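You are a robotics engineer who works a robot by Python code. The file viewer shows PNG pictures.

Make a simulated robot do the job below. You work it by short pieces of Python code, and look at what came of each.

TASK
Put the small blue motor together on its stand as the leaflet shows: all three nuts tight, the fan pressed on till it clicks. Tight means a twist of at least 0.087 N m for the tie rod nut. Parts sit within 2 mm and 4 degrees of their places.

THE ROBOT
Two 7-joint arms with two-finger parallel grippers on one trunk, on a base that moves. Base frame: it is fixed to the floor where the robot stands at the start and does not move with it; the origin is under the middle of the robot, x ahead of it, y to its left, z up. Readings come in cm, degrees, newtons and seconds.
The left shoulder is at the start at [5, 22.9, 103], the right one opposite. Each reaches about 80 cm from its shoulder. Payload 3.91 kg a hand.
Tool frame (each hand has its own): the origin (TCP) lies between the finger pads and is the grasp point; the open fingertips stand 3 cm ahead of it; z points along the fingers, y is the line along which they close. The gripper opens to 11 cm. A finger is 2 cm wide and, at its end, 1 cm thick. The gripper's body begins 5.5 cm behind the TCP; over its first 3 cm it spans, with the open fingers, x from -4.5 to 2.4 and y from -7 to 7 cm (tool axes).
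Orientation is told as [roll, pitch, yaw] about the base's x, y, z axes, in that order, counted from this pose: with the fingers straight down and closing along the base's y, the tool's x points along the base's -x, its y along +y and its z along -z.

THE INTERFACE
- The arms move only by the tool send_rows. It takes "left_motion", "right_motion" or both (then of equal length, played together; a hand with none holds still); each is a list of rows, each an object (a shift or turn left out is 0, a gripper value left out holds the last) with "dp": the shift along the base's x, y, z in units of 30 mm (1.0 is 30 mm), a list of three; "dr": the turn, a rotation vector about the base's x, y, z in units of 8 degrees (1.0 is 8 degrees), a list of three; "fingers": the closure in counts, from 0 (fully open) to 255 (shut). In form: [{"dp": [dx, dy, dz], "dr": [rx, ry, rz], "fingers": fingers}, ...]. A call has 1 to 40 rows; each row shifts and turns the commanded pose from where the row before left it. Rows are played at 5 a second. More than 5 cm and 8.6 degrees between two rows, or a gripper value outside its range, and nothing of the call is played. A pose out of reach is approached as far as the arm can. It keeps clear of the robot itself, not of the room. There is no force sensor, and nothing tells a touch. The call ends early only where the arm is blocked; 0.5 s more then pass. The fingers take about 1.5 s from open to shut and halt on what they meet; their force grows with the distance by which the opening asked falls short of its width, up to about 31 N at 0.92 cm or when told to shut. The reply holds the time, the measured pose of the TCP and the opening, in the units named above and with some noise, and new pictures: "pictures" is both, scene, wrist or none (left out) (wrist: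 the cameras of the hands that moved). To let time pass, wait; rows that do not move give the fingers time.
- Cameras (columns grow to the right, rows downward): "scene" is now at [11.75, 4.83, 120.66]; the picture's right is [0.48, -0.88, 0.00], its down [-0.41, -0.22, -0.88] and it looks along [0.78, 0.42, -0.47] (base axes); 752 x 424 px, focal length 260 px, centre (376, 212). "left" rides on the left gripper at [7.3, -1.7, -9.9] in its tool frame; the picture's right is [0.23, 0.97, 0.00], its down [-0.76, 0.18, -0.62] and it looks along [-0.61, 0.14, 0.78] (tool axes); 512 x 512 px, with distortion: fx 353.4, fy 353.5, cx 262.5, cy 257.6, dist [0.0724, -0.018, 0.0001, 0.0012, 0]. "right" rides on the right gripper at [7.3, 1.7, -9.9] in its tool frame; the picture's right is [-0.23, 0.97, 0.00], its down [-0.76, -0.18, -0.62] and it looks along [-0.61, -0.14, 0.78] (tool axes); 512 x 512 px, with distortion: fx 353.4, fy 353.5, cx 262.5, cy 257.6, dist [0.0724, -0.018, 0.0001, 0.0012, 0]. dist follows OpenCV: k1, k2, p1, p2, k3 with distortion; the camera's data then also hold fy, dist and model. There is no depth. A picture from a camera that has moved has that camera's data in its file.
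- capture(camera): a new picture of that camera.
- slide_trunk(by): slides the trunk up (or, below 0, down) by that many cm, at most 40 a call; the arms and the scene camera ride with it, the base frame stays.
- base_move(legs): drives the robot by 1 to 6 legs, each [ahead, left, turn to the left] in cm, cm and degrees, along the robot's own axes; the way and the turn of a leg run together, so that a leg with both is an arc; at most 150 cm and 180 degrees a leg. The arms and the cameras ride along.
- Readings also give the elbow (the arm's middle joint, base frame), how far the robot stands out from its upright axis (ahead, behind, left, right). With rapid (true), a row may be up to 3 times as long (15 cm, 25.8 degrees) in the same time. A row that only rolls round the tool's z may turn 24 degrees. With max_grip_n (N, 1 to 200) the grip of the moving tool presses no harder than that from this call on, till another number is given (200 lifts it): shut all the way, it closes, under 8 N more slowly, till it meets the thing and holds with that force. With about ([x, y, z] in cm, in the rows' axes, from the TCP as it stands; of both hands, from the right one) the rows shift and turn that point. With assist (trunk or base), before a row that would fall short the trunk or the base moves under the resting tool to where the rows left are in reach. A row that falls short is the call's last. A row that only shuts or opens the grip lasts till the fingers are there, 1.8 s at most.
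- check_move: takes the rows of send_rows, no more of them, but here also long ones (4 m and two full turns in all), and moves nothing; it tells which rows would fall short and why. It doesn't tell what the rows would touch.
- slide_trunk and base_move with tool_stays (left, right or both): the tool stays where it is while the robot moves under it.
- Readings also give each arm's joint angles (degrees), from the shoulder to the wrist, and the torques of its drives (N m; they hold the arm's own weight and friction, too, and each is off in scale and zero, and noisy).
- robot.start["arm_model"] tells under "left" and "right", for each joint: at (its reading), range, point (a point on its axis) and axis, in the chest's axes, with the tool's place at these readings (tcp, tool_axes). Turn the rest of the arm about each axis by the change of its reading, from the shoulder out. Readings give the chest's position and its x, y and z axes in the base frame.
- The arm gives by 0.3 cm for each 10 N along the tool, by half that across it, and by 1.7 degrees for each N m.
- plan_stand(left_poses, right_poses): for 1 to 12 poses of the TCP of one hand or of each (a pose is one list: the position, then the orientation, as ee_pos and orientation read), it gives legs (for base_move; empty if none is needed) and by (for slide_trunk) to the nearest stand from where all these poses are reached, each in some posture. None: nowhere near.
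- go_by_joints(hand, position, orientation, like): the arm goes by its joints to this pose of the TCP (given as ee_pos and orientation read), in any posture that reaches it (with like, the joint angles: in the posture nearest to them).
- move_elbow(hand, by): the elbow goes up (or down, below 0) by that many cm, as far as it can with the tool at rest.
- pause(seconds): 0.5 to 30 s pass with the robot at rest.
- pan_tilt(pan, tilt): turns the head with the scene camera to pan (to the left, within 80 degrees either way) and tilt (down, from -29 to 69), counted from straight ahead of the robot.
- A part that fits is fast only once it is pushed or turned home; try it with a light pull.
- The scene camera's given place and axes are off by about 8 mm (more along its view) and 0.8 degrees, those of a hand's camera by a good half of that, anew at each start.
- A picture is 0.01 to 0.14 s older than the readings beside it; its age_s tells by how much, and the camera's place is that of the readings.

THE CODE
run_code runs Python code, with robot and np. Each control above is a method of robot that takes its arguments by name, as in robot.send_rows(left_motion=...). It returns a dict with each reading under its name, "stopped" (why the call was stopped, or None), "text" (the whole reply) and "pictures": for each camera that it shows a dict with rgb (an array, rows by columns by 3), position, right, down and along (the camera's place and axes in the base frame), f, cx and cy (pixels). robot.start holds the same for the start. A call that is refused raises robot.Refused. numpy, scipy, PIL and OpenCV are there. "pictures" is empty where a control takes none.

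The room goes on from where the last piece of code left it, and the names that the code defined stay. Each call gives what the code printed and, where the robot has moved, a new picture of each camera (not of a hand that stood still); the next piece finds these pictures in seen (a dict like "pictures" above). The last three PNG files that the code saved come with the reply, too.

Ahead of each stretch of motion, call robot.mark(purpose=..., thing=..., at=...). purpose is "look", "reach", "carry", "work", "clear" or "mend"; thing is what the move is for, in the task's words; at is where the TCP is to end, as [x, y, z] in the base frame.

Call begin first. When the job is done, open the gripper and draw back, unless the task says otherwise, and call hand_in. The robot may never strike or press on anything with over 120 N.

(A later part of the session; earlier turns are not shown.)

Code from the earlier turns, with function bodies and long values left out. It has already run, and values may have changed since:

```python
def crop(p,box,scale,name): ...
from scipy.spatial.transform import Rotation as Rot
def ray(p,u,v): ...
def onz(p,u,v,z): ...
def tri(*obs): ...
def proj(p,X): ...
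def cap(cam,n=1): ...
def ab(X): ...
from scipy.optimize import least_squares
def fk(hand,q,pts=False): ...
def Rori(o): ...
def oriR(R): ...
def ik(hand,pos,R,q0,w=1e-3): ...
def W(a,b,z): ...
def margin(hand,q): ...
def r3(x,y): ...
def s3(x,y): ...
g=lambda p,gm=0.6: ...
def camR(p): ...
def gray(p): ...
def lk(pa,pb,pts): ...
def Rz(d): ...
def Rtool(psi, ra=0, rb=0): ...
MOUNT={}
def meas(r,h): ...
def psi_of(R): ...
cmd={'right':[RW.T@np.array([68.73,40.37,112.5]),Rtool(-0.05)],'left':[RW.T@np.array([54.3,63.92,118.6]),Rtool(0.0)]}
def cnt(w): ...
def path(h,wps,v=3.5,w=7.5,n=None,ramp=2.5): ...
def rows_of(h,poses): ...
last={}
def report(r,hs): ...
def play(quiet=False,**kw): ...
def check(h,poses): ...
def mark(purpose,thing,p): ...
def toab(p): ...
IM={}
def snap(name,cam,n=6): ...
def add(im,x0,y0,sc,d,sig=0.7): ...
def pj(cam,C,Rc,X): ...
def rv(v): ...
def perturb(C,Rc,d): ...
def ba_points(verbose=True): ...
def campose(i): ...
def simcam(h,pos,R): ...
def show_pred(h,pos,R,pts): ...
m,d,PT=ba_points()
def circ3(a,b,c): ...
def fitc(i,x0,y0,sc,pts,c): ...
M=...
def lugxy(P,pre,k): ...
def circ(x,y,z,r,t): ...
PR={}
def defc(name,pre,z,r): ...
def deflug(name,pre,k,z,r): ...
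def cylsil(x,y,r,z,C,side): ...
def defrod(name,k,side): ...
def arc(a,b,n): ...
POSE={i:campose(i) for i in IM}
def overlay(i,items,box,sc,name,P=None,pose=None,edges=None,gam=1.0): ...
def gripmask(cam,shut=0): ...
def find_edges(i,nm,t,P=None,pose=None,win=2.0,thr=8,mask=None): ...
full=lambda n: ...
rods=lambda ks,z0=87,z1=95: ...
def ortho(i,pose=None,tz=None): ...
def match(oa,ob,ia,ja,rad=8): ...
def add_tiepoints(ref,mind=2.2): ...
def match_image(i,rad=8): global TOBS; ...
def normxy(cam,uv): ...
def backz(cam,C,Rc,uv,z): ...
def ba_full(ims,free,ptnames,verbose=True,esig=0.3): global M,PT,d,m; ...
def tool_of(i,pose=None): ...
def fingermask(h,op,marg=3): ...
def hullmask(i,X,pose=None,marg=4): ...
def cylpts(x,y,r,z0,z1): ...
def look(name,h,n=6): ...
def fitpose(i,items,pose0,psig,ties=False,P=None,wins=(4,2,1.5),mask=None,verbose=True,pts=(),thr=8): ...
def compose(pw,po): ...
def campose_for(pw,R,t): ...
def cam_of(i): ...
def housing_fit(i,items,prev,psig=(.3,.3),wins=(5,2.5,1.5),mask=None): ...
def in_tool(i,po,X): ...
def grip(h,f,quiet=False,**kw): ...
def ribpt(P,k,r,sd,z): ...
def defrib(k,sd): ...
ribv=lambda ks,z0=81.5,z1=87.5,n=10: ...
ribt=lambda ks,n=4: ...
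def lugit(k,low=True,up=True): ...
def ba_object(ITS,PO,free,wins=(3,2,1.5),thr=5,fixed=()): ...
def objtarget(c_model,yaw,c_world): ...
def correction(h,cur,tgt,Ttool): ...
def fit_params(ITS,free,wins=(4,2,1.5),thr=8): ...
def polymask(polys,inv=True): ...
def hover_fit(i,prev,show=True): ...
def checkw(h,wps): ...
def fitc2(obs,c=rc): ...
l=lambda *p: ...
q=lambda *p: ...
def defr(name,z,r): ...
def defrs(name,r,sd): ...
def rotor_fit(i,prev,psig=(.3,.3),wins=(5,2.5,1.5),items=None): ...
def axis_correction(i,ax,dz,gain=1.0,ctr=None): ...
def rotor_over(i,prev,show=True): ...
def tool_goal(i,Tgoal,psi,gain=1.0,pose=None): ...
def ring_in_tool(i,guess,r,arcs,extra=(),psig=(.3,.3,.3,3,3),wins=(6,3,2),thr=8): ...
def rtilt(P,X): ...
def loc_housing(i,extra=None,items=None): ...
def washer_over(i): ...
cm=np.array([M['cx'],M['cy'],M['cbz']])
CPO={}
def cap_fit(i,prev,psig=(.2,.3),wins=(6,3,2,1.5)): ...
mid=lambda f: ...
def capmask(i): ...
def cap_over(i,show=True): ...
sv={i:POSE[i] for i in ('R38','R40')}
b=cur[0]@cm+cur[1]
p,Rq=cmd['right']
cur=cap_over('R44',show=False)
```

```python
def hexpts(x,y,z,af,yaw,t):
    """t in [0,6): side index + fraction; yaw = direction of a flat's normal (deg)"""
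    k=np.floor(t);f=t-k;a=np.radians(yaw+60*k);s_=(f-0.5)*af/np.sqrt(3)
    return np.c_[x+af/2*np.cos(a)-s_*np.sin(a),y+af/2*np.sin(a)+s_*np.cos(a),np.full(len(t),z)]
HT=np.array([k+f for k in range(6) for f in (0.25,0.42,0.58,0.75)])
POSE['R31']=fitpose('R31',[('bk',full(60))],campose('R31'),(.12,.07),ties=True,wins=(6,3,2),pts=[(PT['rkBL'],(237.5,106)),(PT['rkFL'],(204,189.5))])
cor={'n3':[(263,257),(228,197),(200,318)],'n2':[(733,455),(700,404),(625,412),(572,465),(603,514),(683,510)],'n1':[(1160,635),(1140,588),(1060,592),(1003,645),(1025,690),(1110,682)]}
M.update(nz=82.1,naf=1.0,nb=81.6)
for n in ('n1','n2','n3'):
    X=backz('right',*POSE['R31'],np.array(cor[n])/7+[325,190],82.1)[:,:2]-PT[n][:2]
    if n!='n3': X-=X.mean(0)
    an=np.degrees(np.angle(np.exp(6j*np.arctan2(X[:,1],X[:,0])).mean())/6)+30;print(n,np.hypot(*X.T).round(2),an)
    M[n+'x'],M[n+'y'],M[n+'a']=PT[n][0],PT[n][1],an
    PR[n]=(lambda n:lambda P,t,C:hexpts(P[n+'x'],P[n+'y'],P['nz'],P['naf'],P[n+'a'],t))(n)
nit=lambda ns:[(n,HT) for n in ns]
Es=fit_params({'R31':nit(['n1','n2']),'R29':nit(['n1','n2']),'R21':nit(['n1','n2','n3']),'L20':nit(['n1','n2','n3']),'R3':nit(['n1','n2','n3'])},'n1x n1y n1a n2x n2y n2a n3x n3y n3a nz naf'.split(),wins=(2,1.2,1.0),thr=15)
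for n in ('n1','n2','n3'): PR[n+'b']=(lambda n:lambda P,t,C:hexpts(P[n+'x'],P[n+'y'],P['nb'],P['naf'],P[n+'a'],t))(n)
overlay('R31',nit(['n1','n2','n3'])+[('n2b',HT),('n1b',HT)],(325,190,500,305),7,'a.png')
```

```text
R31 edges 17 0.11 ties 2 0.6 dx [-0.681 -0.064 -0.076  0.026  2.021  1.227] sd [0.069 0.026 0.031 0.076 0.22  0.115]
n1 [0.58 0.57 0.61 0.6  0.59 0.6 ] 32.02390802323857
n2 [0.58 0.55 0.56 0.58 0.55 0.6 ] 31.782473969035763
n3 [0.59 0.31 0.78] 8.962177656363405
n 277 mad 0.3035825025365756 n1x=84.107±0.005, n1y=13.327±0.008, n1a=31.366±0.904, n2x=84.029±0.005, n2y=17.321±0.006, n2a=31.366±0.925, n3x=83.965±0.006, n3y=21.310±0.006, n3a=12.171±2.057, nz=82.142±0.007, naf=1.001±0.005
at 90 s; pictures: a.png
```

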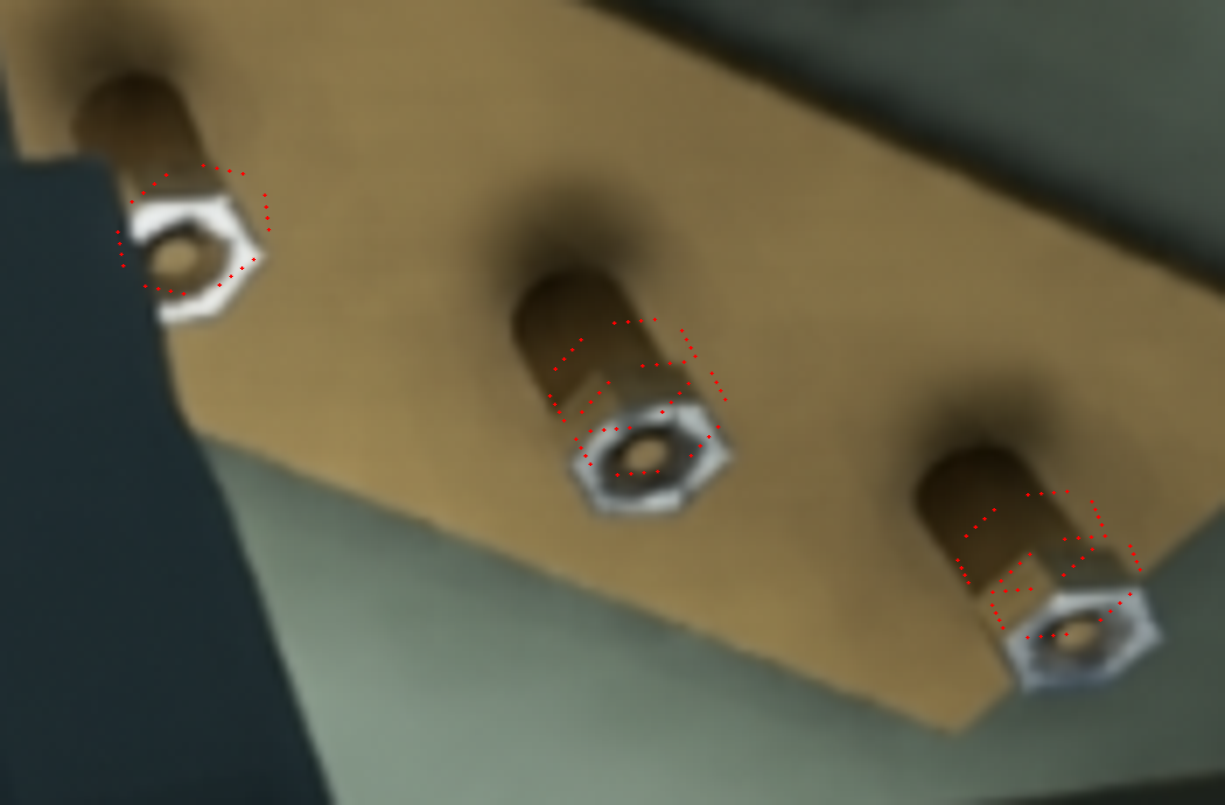

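```python
M['n3a']=31.4
POSE['R31']=campose('R31')
print(pj('right',*POSE['R31'],np.array([PT['rkBL'],PT['rkFL']])))
POSE['R31']=fitpose('R31',[('bk',arc(60,200,30))]+nit(['n1','n2']),campose('R31'),(.1,.06),wins=(4,2,1.5),thr=15)
print(pj('right',*POSE['R31'],np.array([PT['rkBL'],PT['rkFL']])))
Es=fit_params({'R31':nit(['n1','n2']),'R29':nit(['n1','n2']),'R21':nit(['n1','n2','n3']),'L20':nit(['n1','n2','n3']),'R3':nit(['n1','n2','n3'])},'n1x n1y n1a n2x n2y n2a n3x n3y n3a nz naf'.split(),wins=(1.5,1.2,1.0),thr=15)
M['nb']=M['nz']-0.5
overlay('R31',nit(['n1','n2','n3'])+[('n2b',HT),('n1b',HT)],(325,190,500,305),7,'a.png')
```

```text
[[237.675 100.974]
 [205.341 185.124]]
R31 edges 48 0.4 ties 0  dx [-0.009 -0.042 -0.038  0.031 -0.01   0.018] sd [0.018 0.024 0.021 0.068 0.049 0.052]
[[237.961 102.606]
 [205.687 186.336]]
n 287 mad 0.23711916153367937 n1x=84.106±0.004, n1y=13.328±0.007, n1a=30.443±0.891, n2x=84.027±0.005, n2y=17.324±0.006, n2a=30.948±0.886, n3x=83.964±0.006, n3y=21.308±0.005, n3a=31.266±0.905, nz=82.149±0.007, naf=0.993±0.004
at 90 s; pictures: a.png
```

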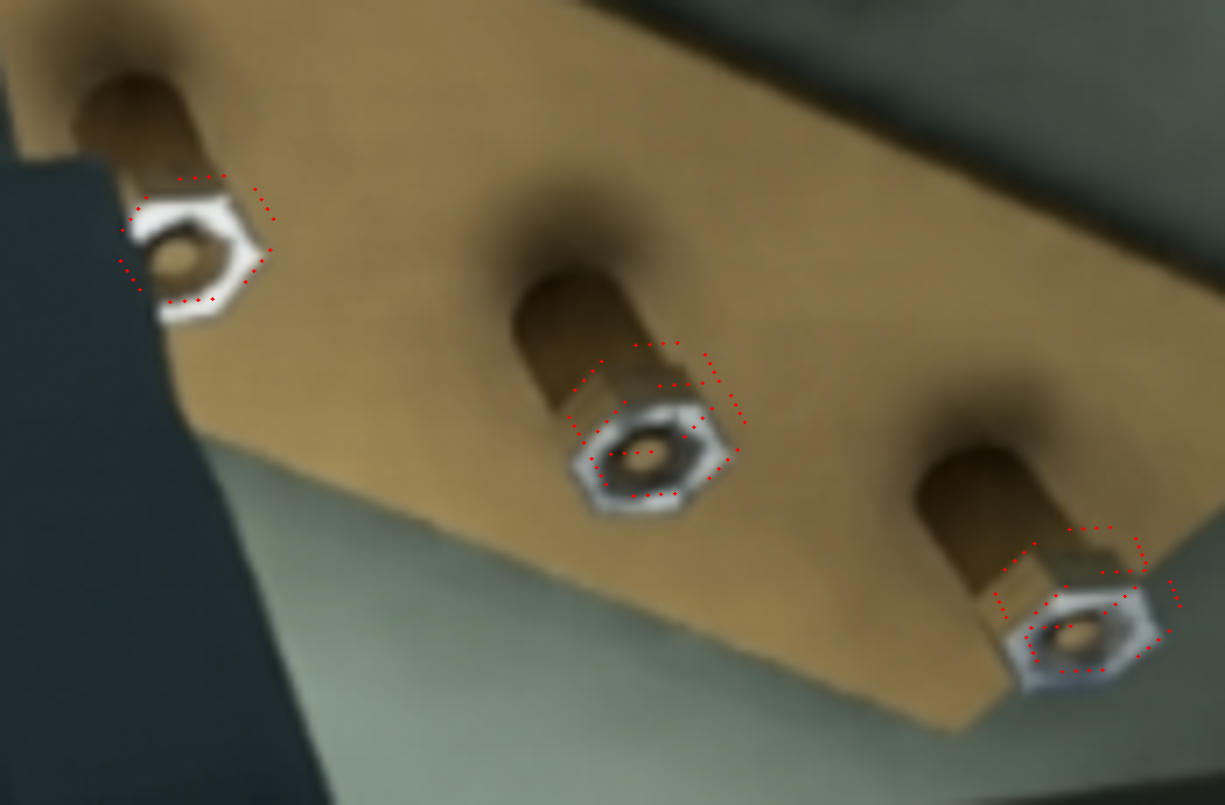

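```python
# cap model moved to its seat
b=cur[0]@cm+cur[1];dzc=b[2]-M['cbz']
for k in 'clz cbz ctz clb csz cs2'.split(): M[k]+=dzc
M.update(cx=b[0],cy=b[1],ca=M['sa']-0.12,csr=5.1);cm=np.array([M['cx'],M['cy'],M['cbz']])
print({k:round(M[k],3) for k in 'cx cy ca clz ctz cbz'.split()})
p,Rq=cmd['right'];Rq=rv([-0.25,0,0])@Rtool(-121.8)
mark('clear','end cap',(75.8,0.1,105))
play(right=[(p+[0,0,0.6],Rq,None),(p+[0,0,1.05],Rq,cnt(4.4)),(p+[0,0,1.2],Rq,cnt(5)),(p+[0,0,2.3],Rq,cnt(5)),(p+[0,0,4.2],Rq,cnt(5)),(p+[0,0,5.6],Rq,cnt(5))],quiet=True)
look('R45','right')
NOFF=-0.6
def nutgoal(xy,ztop,psi,off,depth=0.33):
    """TCP for a nut whose top is at ztop: nut at tool x=off, fingertips depth below its top"""
    return np.r_[xy,ztop]-Rtool(psi)@np.array([off,-0.04,3.0-depth])
gN=nutgoal([M['n1x'],M['n1y']],M['nz'],-179,NOFF);print(gN)
mark('reach','tie rod nut',gN)
Rq=rv([-0.15,0,0])
pth=path('right',[((81,8,103),Rq@Rtool(-145),cnt(4)),((84.2,12.7,94),Rq@Rtool(-172),cnt(2.8)),(gN+[-0.06,0,2.2],Rq@Rtool(-179),cnt(2.4))],v=3)
check('right',pth)
play(right=pth)
look('R46','right')
crop(IM['R46'],(130,80,390,280),5,'a.png')
```

```text
{'cx': np.float64(75.877), 'cy': np.float64(0.125), 'ca': np.float64(0.924), 'clz': np.float64(96.03), 'ctz': np.float64(97.041), 'cbz': np.float64(98.235)}
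[84.706 13.299 84.819]
every row is in reach
right ab [84.75 13.39 86.94] ori [   0.2   -0.2 -178.8] err [ 0.1   0.09 -0.08] [-0.1  0.2  0.2] open 2.38 
   q [81.3, 16.1, -103.0, 92.8, -99.2, 75.4, 77.7] tq [14.26, -1.03, 5.78, -0.22, 0.08, 0.2, 0.01] elbow [ 77. -15. 114.]
t 94.9 stopped None chest [ 42.4  15.  119.1]
at 95 s; pictures: scene, right, a.png
```

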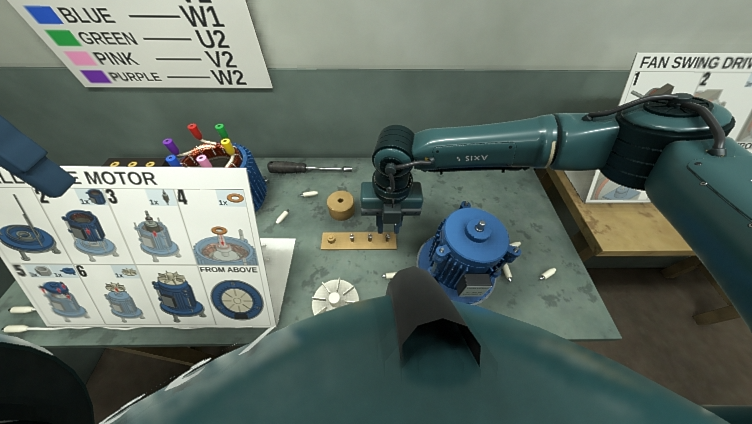

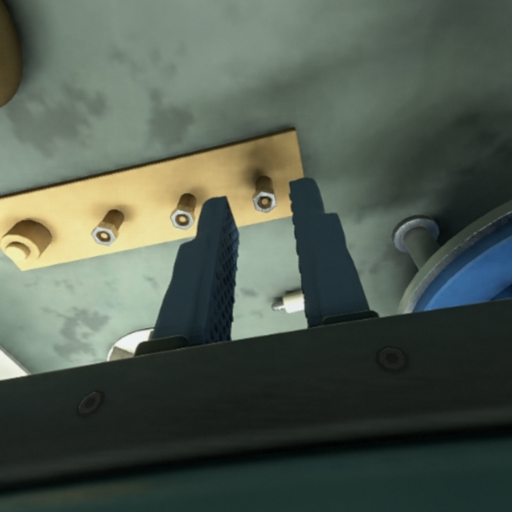

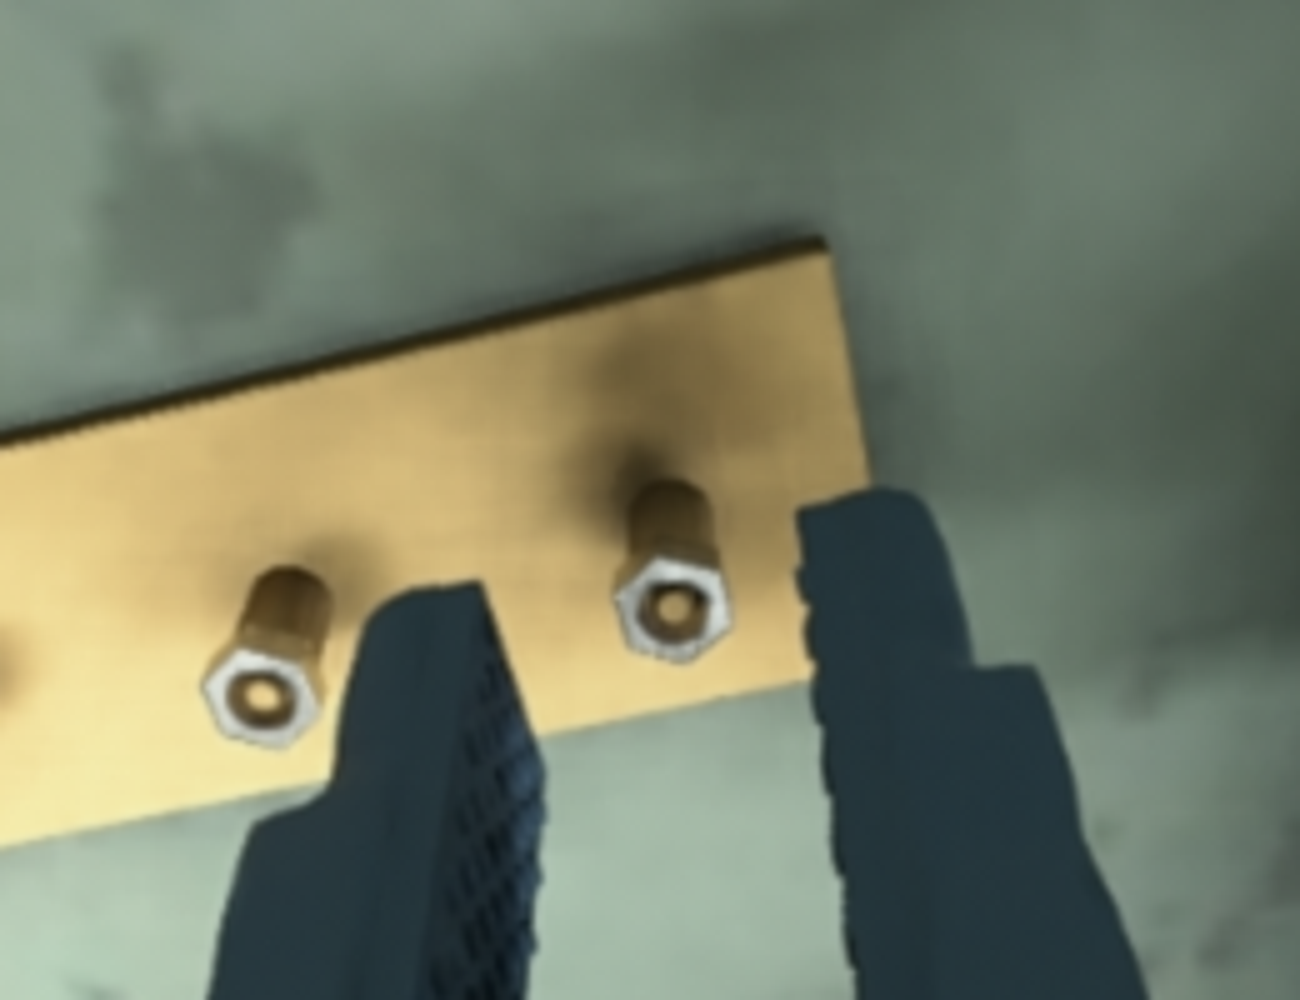

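```python
M.update(kx=84.02,ky=19.8,ka=1.1,kw=2.18,kl=8.46,kz=80.17)
def rackedge(sx_,sy_):
    def f(P,t,C):
        Lc=np.c_[np.full(len(t),sx_*P['kw']),t*P['kl']] if sx_ else np.c_[t*P['kw'],np.full(len(t),sy_*P['kl'])]
        return np.c_[Lc@Rz(P['ka'])[:2,:2].T+[P['kx'],P['ky']],np.full(len(t),P['kz'])]
    return f
PR['kB'],PR['kF'],PR['kL'],PR['kR']=rackedge(1,0),rackedge(-1,0),rackedge(0,1),rackedge(0,-1)
kit=[('kB',np.linspace(-.95,.95,40)),('kF',np.linspace(-.95,.95,40)),('kL',np.linspace(-.9,.9,14)),('kR',np.linspace(-.9,.9,14))]
fit_params({i:kit for i in ('R29','L20','R3','R6','R21')},'kx ky ka kw kl kz'.split(),wins=(2,1.5),thr=12)
def loc_rack(i,ns,clicks=()):
    p0=campose(i)
    q=fitpose(i,kit,p0,(.15,.06),wins=(8,5,3),thr=14,verbose=False)
    dq=np.r_[p0[1].T@(q[0]-p0[0]),Rot.from_matrix(p0[1].T@q[1]).as_rotvec(degrees=True)]
    POSE[i]=fitpose(i,kit+nit(ns),q,(.1,.05),wins=(2,1.2),thr=14,ties=True);print('coarse',dq)
loc_rack('R46',['n1','n2','n3'])
overlay('R46',kit+nit(['n1','n2','n3']),(0,100,330,290),4,'a.png')
print(in_tool('R46',POSE['R46'],[M['n1x'],M['n1y'],M['nz']]),psi_of(tool_of('R46')[1]))
```

```text
n 428 mad 0.12889330247655956 kx=84.000±0.002, ky=19.803±0.003, ka=1.116±0.019, kw=2.176±0.002, kl=8.463±0.003, kz=80.233±0.005
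R46 edges 137 0.2 ties 6 0.28 dx [-0.001  0.021 -0.022  0.045 -0.013  0.001] sd [0.013 0.018 0.012 0.057 0.039 0.024]
coarse [-0.014 -0.023  0.016  0.    -0.023  0.001]
[-0.666 -0.062  4.726] [   0.197   -0.128 -178.984]
at 95 s; pictures: a.png
```

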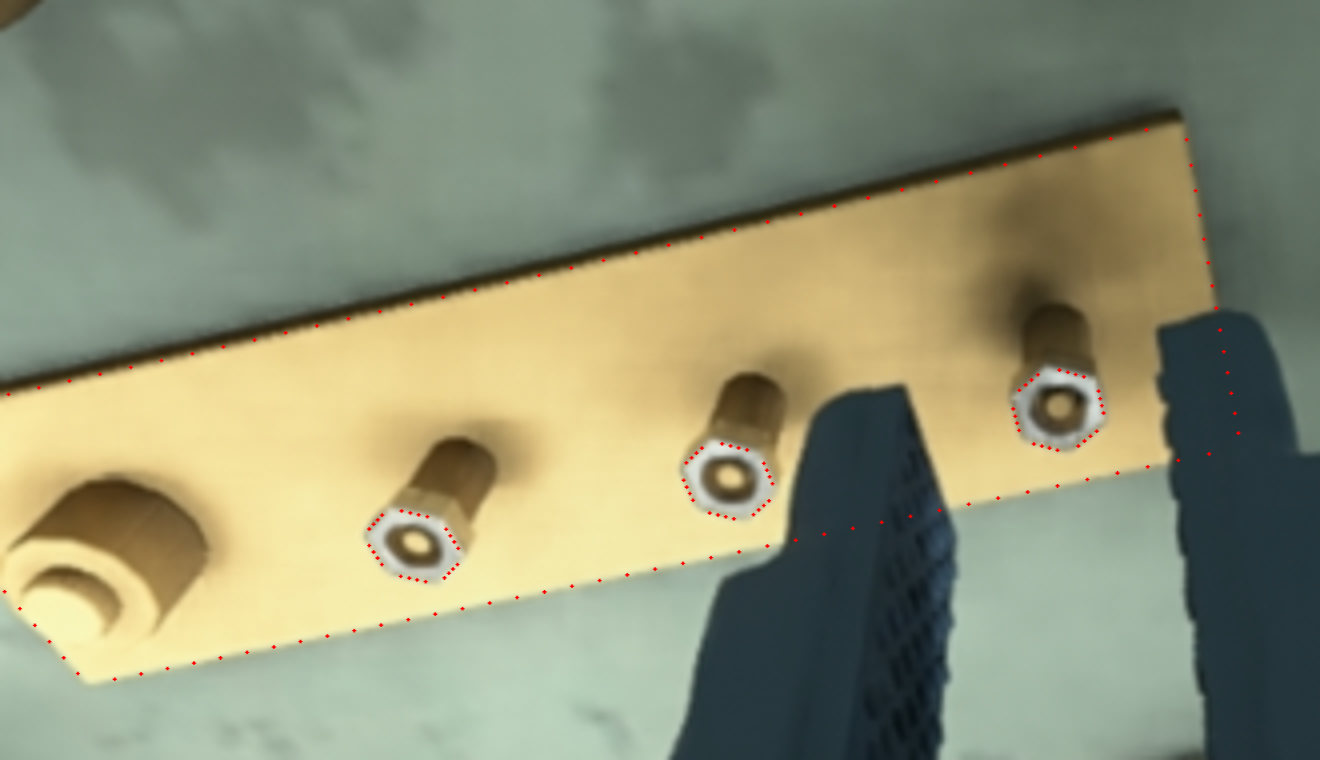

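```python
p1,R1=tool_goal('R46',gN,-179,0.7);print(p1-cmd['right'][0])
play(right=path('right',[(p1,R1,cnt(1.8))],v=1.0),quiet=True)
look('R47','right');loc_rack('R47',['n1','n3'])
NT=in_tool('R47',POSE['R47'],[M['n1x'],M['n1y'],M['nz']]);print('nut in tool',NT)
def nut_in_tool(i,guess,yaw0,zsig=0.02,wins=(4,2,1.2),ysig=4,show=None):
    h='right';pose=perturb(*MOUNT[h],m[h]);x0=np.r_[guess,yaw0,0,0];x=x0.copy()
    def tf(P,X): return X@rv([P['u'],P['v'],0]).T+[P['x'],P['y'],P['z']]
    PR['_h']=lambda P,t,C:tf(P,hexpts(0,0,0,1.0,P['w'],t));PR['_o']=lambda P,t,C:tf(P,circ(0,0,0,0.33,np.radians(t)))
    mk=fingermask(h,IM[i]['open'],marg=0)
    for win in wins:
        P=dict(zip('xyzwuv',x));es=[e for e in (find_edges(i,nm,t,P=P,pose=pose,win=win,thr=10,mask=mk) for nm,t in (('_h',HT),('_o',full(16)))) if len(e['t'])]
        def f(x):
            P=dict(zip('xyzwuv',x));return np.r_[np.concatenate([((pj(h,*pose,PR[e['nm']](P,e['t'],None))-e['uv'])*e['n']).sum(1) for e in es])/0.3,(x-x0)/[.2,.2,zsig,ysig,2,2]]
        q=least_squares(f,x,loss='cauchy' if win<3 else 'soft_l1',f_scale=1.5);x=q.x
    print(i,'nut',x.round(3),'n',len(q.fun)-6,'mad',round(np.median(abs(q.fun))*.44,2))
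    if show: overlay(i,[('_h',HT),('_o',full(16))],(225,175,305,265),11,show,P=dict(zip('xyzwuv',x)),pose=pose)
    return x
if abs(NT[0]-NOFF)<0.12 and abs(NT[1]+0.04)<0.15 and abs(NT[2]-2.67)<0.1:
    grip('right',255,max_grip_n=15)
    mark('carry','tie rod nut',(82.9,0.3,99.9))
    play(right=path('right',[(cmd['right'][0]+[0,0,2],cmd['right'][1])],v=1.0),quiet=True)
    look('R48','right');x=nut_in_tool('R48',NT,30,show='a.png')
```

```text
[-0.076  0.004 -2.055]
R47 edges 110 0.16 ties 4 0.45 dx [-0.008  0.1   -0.04   0.309 -0.02  -0.043] sd [0.013 0.023 0.012 0.083 0.047 0.028]
coarse [-0.04  -0.165  0.033  0.008 -0.019  0.029]
nut in tool [-0.496 -0.04   2.712]
right ab [84.51 13.34 85.02] ori [  -0.1    0.3 -178.9] err [-0.06  0.04  0.06] [ 0.1 -0.2  0.1] open 0.94 
   q [79.6, 15.5, -105.0, 91.7, -101.3, 72.7, 78.0] tq [14.04, -1.52, 5.7, 0.15, 0.08, 0.1, 0.07] elbow [ 77. -14. 113.]
t 97.0 stopped None chest [ 42.3  15.  119.2]
R48 nut [-0.555 -0.022  2.712 26.856 -0.259 -1.545] n 21 mad 0.23
at 98 s; pictures: scene, right, a.png
```

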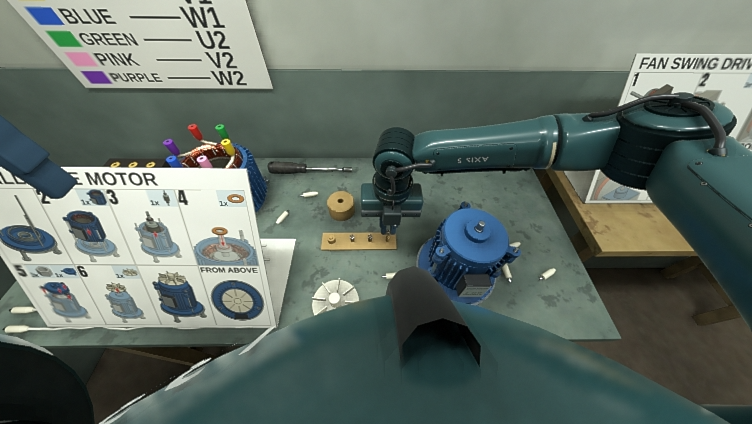

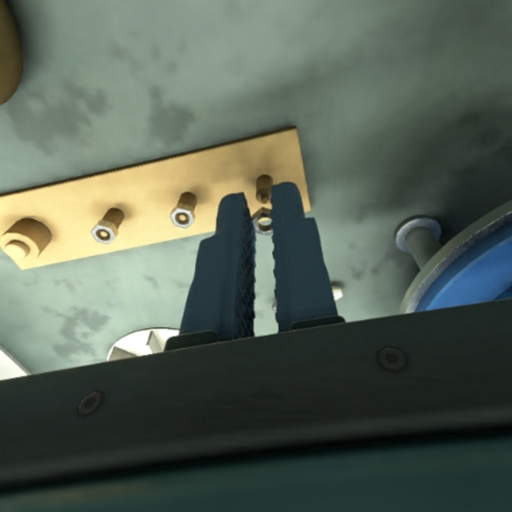

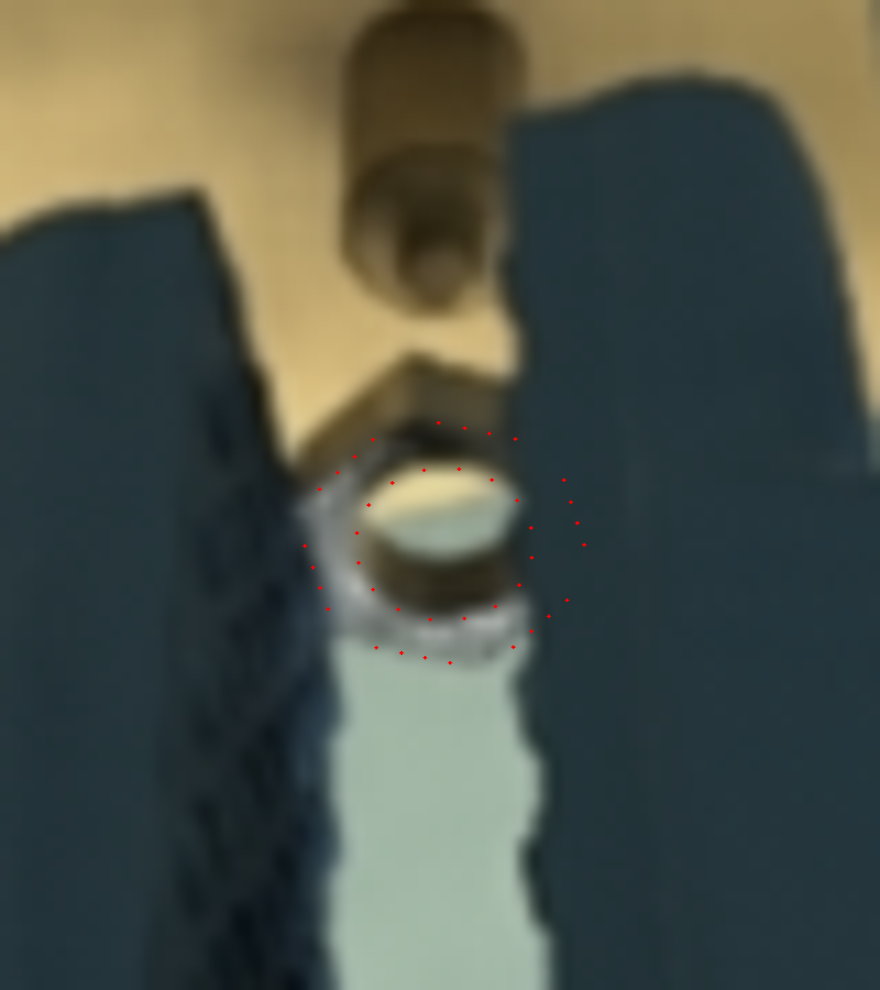

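```python
NT=np.array([-0.555,-0.025,2.71])
ROD={nm:np.array(lugxy(M,'s',k)) for k,nm in ((0,'B'),(1,'L'),(-1,'R'))};print(ROD)
Rq=rv([-0.15,0,0])
goal=np.r_[ROD['B'],M['rodz']+1.0]-Rtool(-149)@NT+[-0.05,0,0]
play(right=path('right',[((84.5,12,94),Rq@Rtool(-170)),((84,8,100),Rq@Rtool(-160)),(goal+[0.2,1.2,1.2],Rq@Rtool(-151)),(goal,Rq@Rtool(-149))],v=2.8))
look('R49','right')
def mot_items(cam_az,rod):
    k0=int(round(cam_az/10))
    ks=[k for k in range(k0-3,k0+4) if k in(2,3,4,5,6,7,8,9,10,13,14,15,16,-2,-3,-4,-5,-6,-7,-8,-9,-10,-13,-14,-15,-16)]
    return [('ct',full(180)),('cb',full(60)),('cU'+rod,arc(-100,100,24))]+[('cU'+k,arc(-90,90,12)) for k in 'BLR' if k!=rod]+[('edge',np.linspace(-25,25,50))]+ribt(ks)+ribv(ks,88,94,5)
def loc_motor(i,rod,show=None,extra=(),sig=(.2,.06),wins=(7,4,2.5,1.5)):
    p0=campose(i);az=np.degrees(np.arctan2(p0[0][1]-M['hy'],p0[0][0]-M['hx']));rr=np.hypot(p0[0][1]-M['hy'],p0[0][0]-M['hx'])
    its=mot_items(az,rod)
    if rr<8: its=[x for x in its if x[0][:2] not in('rt','rv')]
    its=its+list(extra)
    T,Rr=tool_of(i,p0);gap=hullmask(i,np.array([T+Rr@[x,y,z] for x in(-1.2,0.1) for y in(-.6,.6) for z in (2.6,3.3)]),pose=p0,marg=2)
    body=hullmask(i,cylpts(M['cx'],M['cy'],5.0,95.2,97.0),pose=p0,marg=0)
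    mk=IM[i]['mask']|gap
    its=[(nm,t) if nm[:2] not in('ed',) else (nm,t[[not(0<=u<512 and 0<=v<512) or not body[int(v),int(u)] for u,v in pj('right',*p0,PR[nm](M,t,p0[0]))]]) for nm,t in its]
    POSE[i]=fitpose(i,its,p0,sig,wins=wins,mask=mk,thr=6)
    if show: overlay(i,its,(60,20,460,340),3.2,show,edges=last['es'])
    T,Rr=tool_of(i);return T,Rr
T,Rr=loc_motor('R49','B','a.png',extra=[('tipB',full(12))])
x=nut_in_tool('R49',NT,28,show='b.png')
print('nut top - rod tip',T+Rr@x[:3]-np.r_[ROD['B'],M['rodz']],psi_of(Rr))
```

```text
{'B': array([82.278,  0.283]), 'L': array([73.077,  5.916]), 'R': array([73.288, -5.682])}
right ab [ 82.68   0.49 100.36] ori [   0.     0.2 -149.2] err [-0.04 -0.05 -0.13] [ 0.3 -0.2 -0.2] open 0.94 
   q [95.8, 42.4, -96.2, 114.7, -87.1, 86.0, 41.0] tq [12.19, -0.27, 5.49, -0.42, 0.0, 0.1, 0.0] elbow [ 71. -28. 121.]
t 100.8 stopped None chest [ 42.4  15.1 119.1]
R49 edges 131 0.2 ties 0  dx [ 0.     0.039  0.003 -0.099  0.094 -0.133] sd [0.022 0.011 0.021 0.033 0.069 0.031]
R49 nut [-0.556 -0.023  2.711 28.246  0.683  2.607] n 20 mad 0.15
nut top - rod tip [-0.036  0.01   0.737] [   0.002    0.095 -149.12 ]
at 101 s; pictures: scene, right, a.png, b.png
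```

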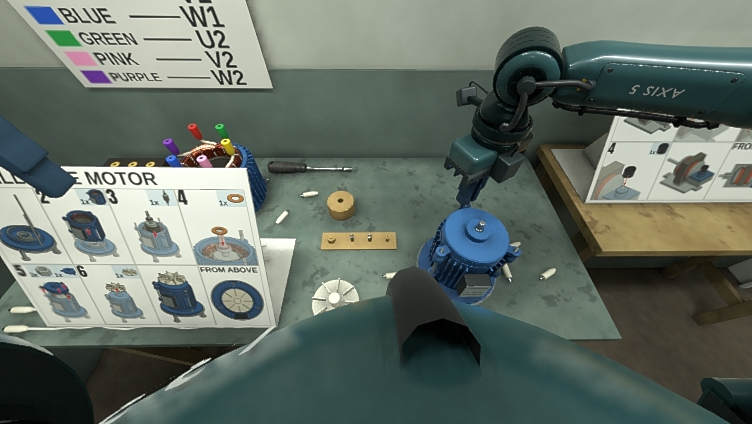

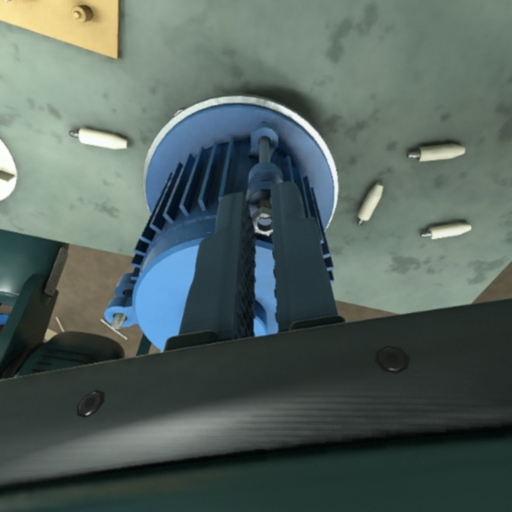

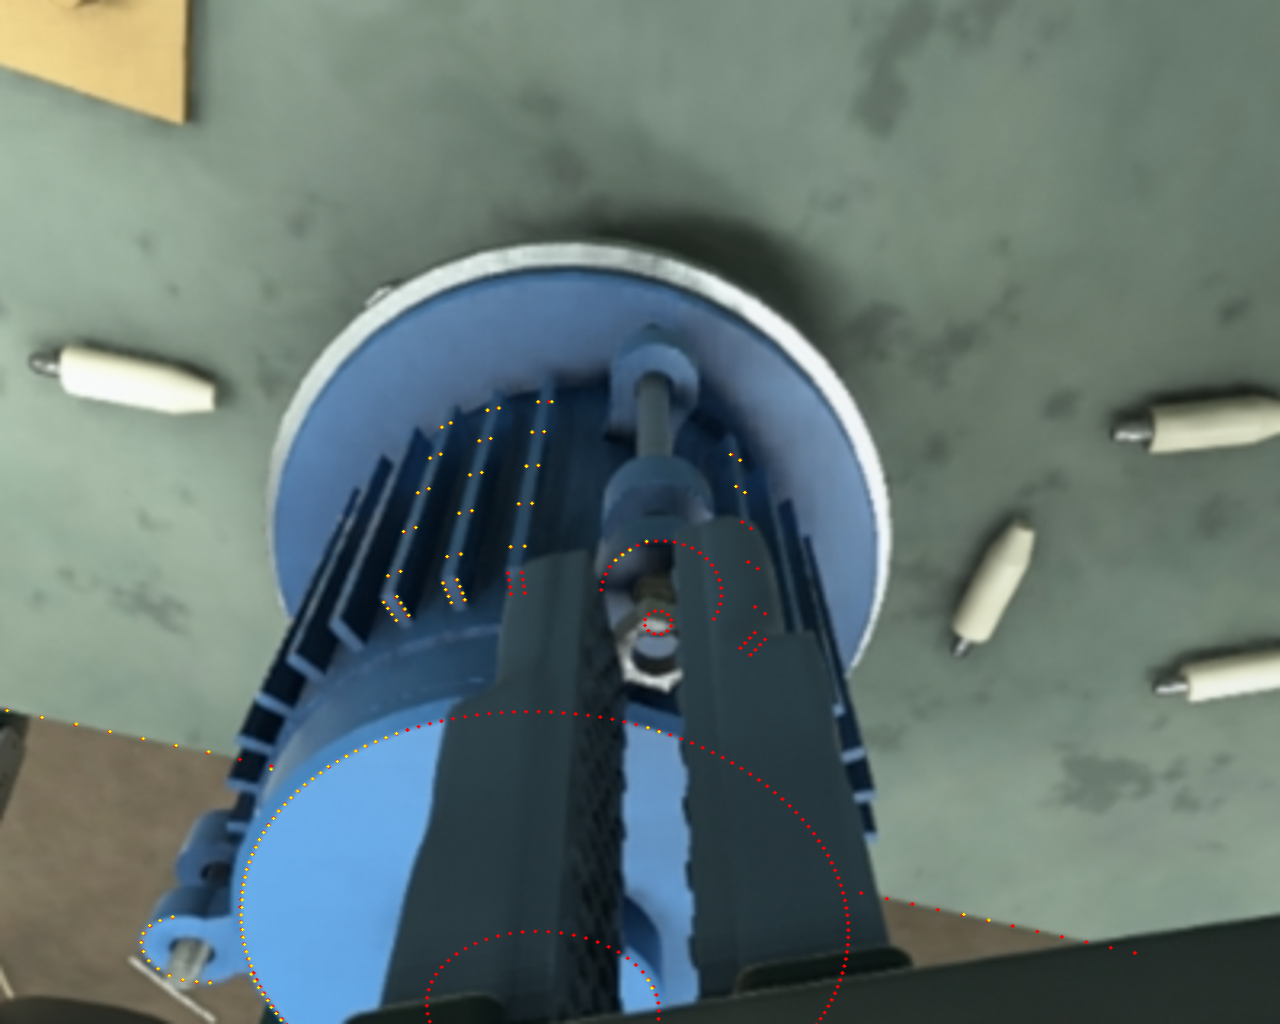

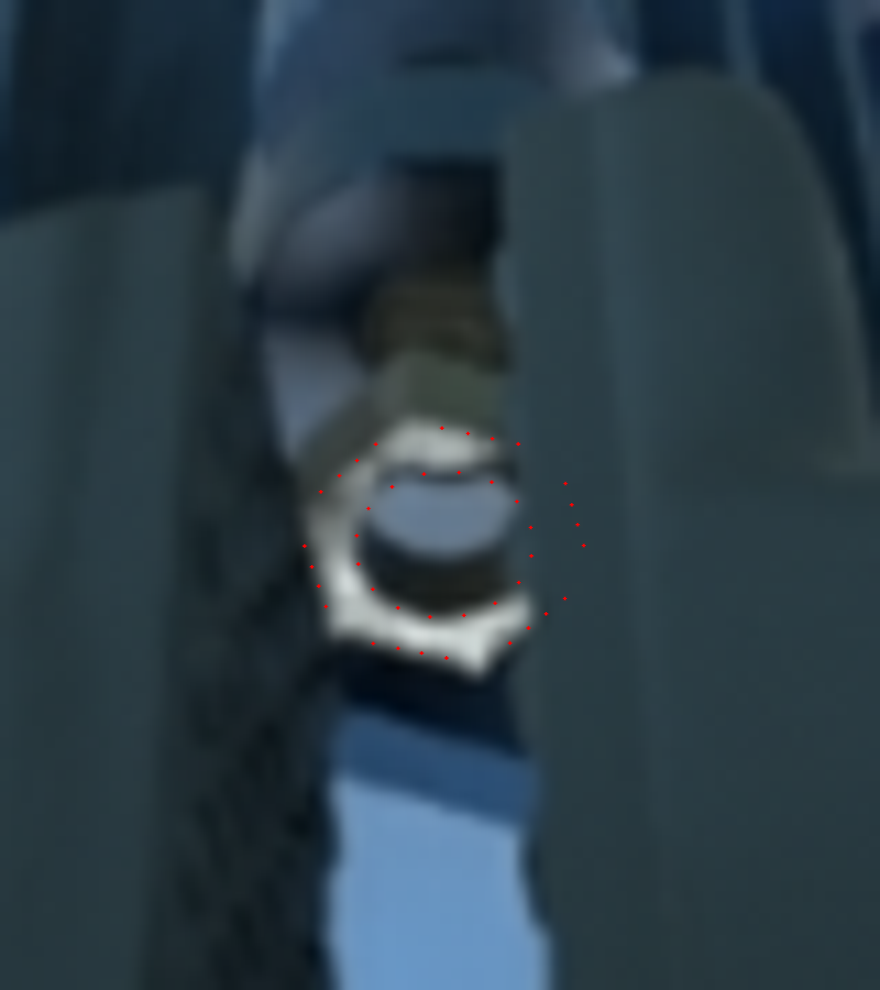

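```python
def mot_items(cam_az,rod,rr):
    k0=int(round(cam_az/10));ok=(2,3,4,5,6,7,8,9,10,13,14,15,16,-2,-3,-4,-5,-6,-7,-8,-9,-10,-13,-14,-15,-16)
    ks=[(k+18)%36-18 for k in range(k0-5,k0+6)];ks=[k for k in ks if k in ok]
    its=[('ct',full(180)),('cb',full(60)),('cU'+rod,arc(-100,100,24))]+[('cU'+k,arc(-90,90,12)) for k in 'BLR' if k!=rod]+[('edge',np.linspace(-25,25,50))]
    if rr>8: its+=ribt(ks)+ribv([k for k in ks if abs((k*10-cam_az+180)%360-180)<42],88,94,5)+[('fl',arc(cam_az-75,cam_az+75,50)),('rod'+rod+'+',np.linspace(88.8,91.5,6)),('rod'+rod+'-',np.linspace(88.8,91.5,6)),('hL'+rod,arc(-90,90,14))]
    return its
def loc_motor(i,rod,show=None,extra=(),sig=(.2,.06),wins=(7,4,2.5,1.5),ties=True):
    p0=campose(i);az=np.degrees(np.arctan2(p0[0][1]-M['hy'],p0[0][0]-M['hx']));rr=np.hypot(p0[0][1]-M['hy'],p0[0][0]-M['hx'])
    its=mot_items(az,rod,rr)+list(extra)
    T,Rr=tool_of(i,p0);gap=hullmask(i,np.array([T+Rr@[x,y,z] for x in(-1.2,1.2) for y in(-.6,.6) for z in (2.0,3.3)]),pose=p0,marg=2)
    body=hullmask(i,cylpts(M['cx'],M['cy'],5.9,87,97.0),pose=p0,marg=2)
    mk=IM[i]['mask']|gap
    its=[(nm,t) if nm not in('edge','fl') else (nm,t[[not(0<=u<512 and 0<=v<512) or not body[int(v),int(u)] for u,v in pj('right',*p0,PR[nm](M,t,p0[0]))]]) for nm,t in its]
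    its=[x for x in its if len(x[1])]
    q=fitpose(i,its,p0,sig,wins=wins[:2],mask=mk,thr=6,verbose=False)
    dq=np.r_[p0[1].T@(q[0]-p0[0]),Rot.from_matrix(p0[1].T@q[1]).as_rotvec(degrees=True)]
    POSE[i]=fitpose(i,its,(q[0],p0[1]),sig,wins=wins[2:],mask=mk,thr=6,ties=ties)
    if show: overlay(i,its,(60,20,460,340),3.2,show,edges=last['es'])
    T,Rr=tool_of(i);return T,Rr
T,Rr=loc_motor('R49','B','a.png')
print('nut top - rod tip',T+Rr@x[:3]-np.r_[ROD['B'],M['rodz']],psi_of(Rr))
```

```text
R49 edges 231 0.29 ties 23 0.36 dx [ 0.042  0.032 -0.101 -0.033  0.058 -0.149] sd [0.009 0.008 0.008 0.021 0.022 0.018]
nut top - rod tip [-0.012  0.005  0.772] [  -0.02     0.168 -149.129]
at 101 s; pictures: a.png
```

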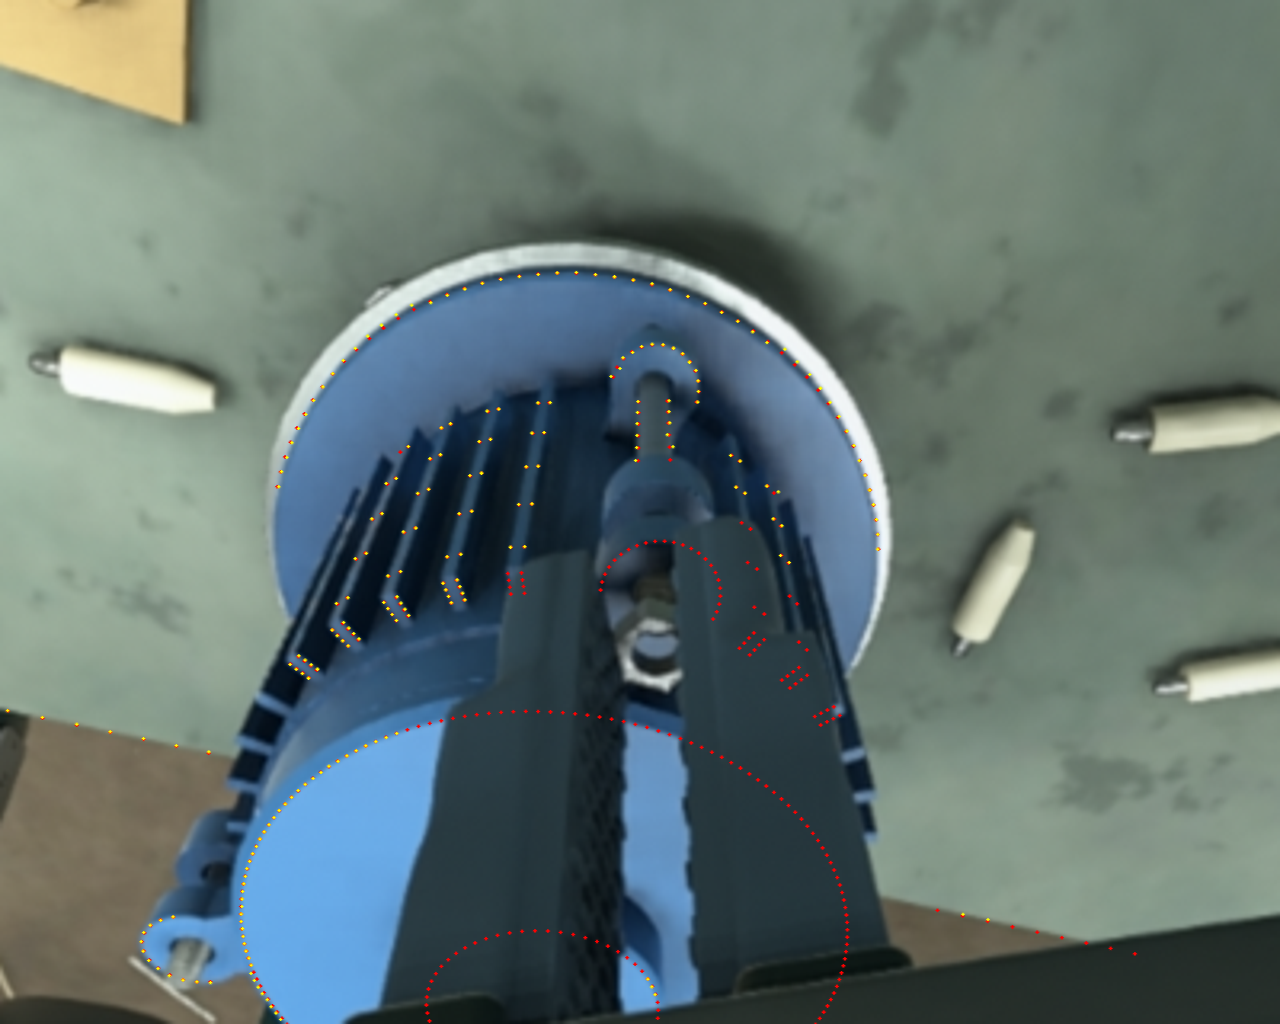

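```python
p,Rq=cmd['right']
play(right=[(p+[0.01,0,-z],Rq,None) for z in (0.15,0.3,0.43,0.55)])
def nut_state(i,rod,guess=None,show=True,yaw0=30):
    T,Rr=loc_motor(i,rod)
    x=nut_in_tool(i,NT if guess is None else guess,yaw0,zsig=0.02,show=None)
    print('nut top - rod tip',(T+Rr@x[:3]-np.r_[ROD[rod],M['rodz']]).round(3),'fingertip z',round(float((T+Rr@[0,0,3])[2]),3),'axis in tool',(Rr.T@(np.r_[ROD[rod],T[2]-2.7]-T)).round(3),psi_of(Rr).round(2))
    if show: crop(g(IM[i],0.7),(225,165,305,255),11,'a.png')
    return T,Rr,x
look('R50','right');T,Rr,x=nut_state('R50','B')
```

```text
right ab [82.68  0.57 99.81] ori [   0.     0.1 -149.2] err [-0.05  0.02 -0.13] [ 0.2 -0.1 -0.2] open 0.95 
   q [95.2, 42.4, -96.6, 114.7, -87.8, 85.6, 41.1] tq [13.51, -1.24, 6.68, -0.97, 0.16, 0.13, 0.08] elbow [ 71. -27. 121.]
t 101.9 stopped None chest [ 42.4  15.1 119.1]
R50 edges 219 0.28 ties 24 0.36 dx [ 0.023  0.031 -0.101  0.052  0.023 -0.08 ] sd [0.009 0.008 0.009 0.021 0.022 0.018]
R50 nut [-0.528 -0.022  2.71  30.175 -1.551  3.862] n 21 mad 0.28
nut top - rod tip [ 0.006 -0.007  0.195] fingertip z 96.686 axis in tool [-0.53  -0.031  2.699] [  -0.01    0.09 -149.18]
at 102 s; pictures: scene, right, a.png
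```

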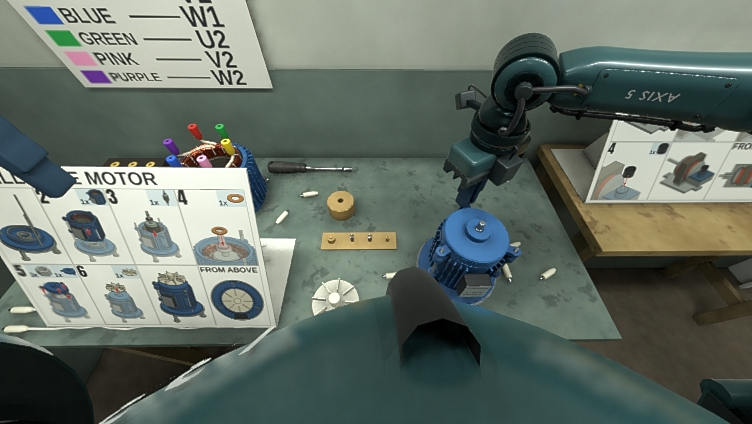

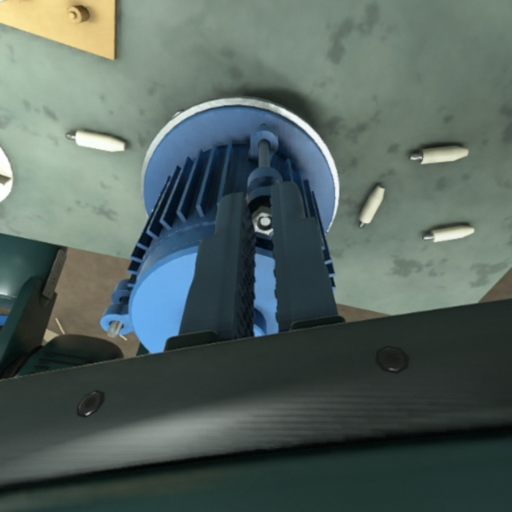

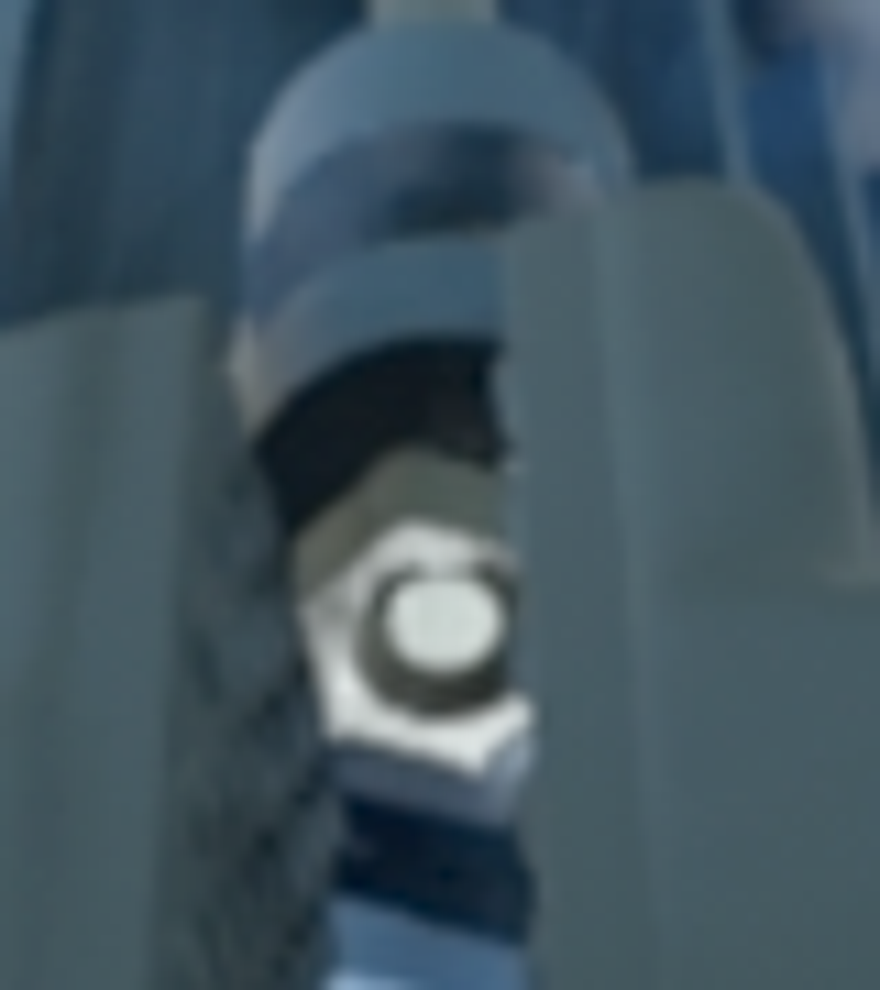

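```python
p,Rq=cmd['right']
play(right=[(p+[0,0,-z],Rq,None) for z in (0.12,0.24,0.34)])
look('R51','right');T,Rr,x=nut_state('R51','B')
```

```text
right ab [82.68  0.57 99.81] ori [   0.     0.2 -149.2] err [-0.05  0.02  0.21] [ 0.3 -0.2 -0.2] open 0.94 
   q [95.1, 42.3, -96.6, 114.7, -88.0, 85.5, 41.1] tq [9.92, -1.04, 3.82, -1.17, -0.16, -0.21, -0.03] elbow [ 71. -27. 121.]
t 102.7 stopped None chest [ 42.4  15.1 119.1]
R51 edges 216 0.27 ties 23 0.38 dx [ 0.023  0.03  -0.109  0.038  0.03  -0.065] sd [0.009 0.008 0.009 0.021 0.022 0.018]
R51 nut [-0.528 -0.023  2.71  30.014 -1.621  3.93 ] n 21 mad 0.28
nut top - rod tip [ 0.003 -0.006  0.192] fingertip z 96.684 axis in tool [-0.527 -0.029  2.698] [   0.06    0.18 -149.21]
at 103 s; pictures: scene, a.png
```

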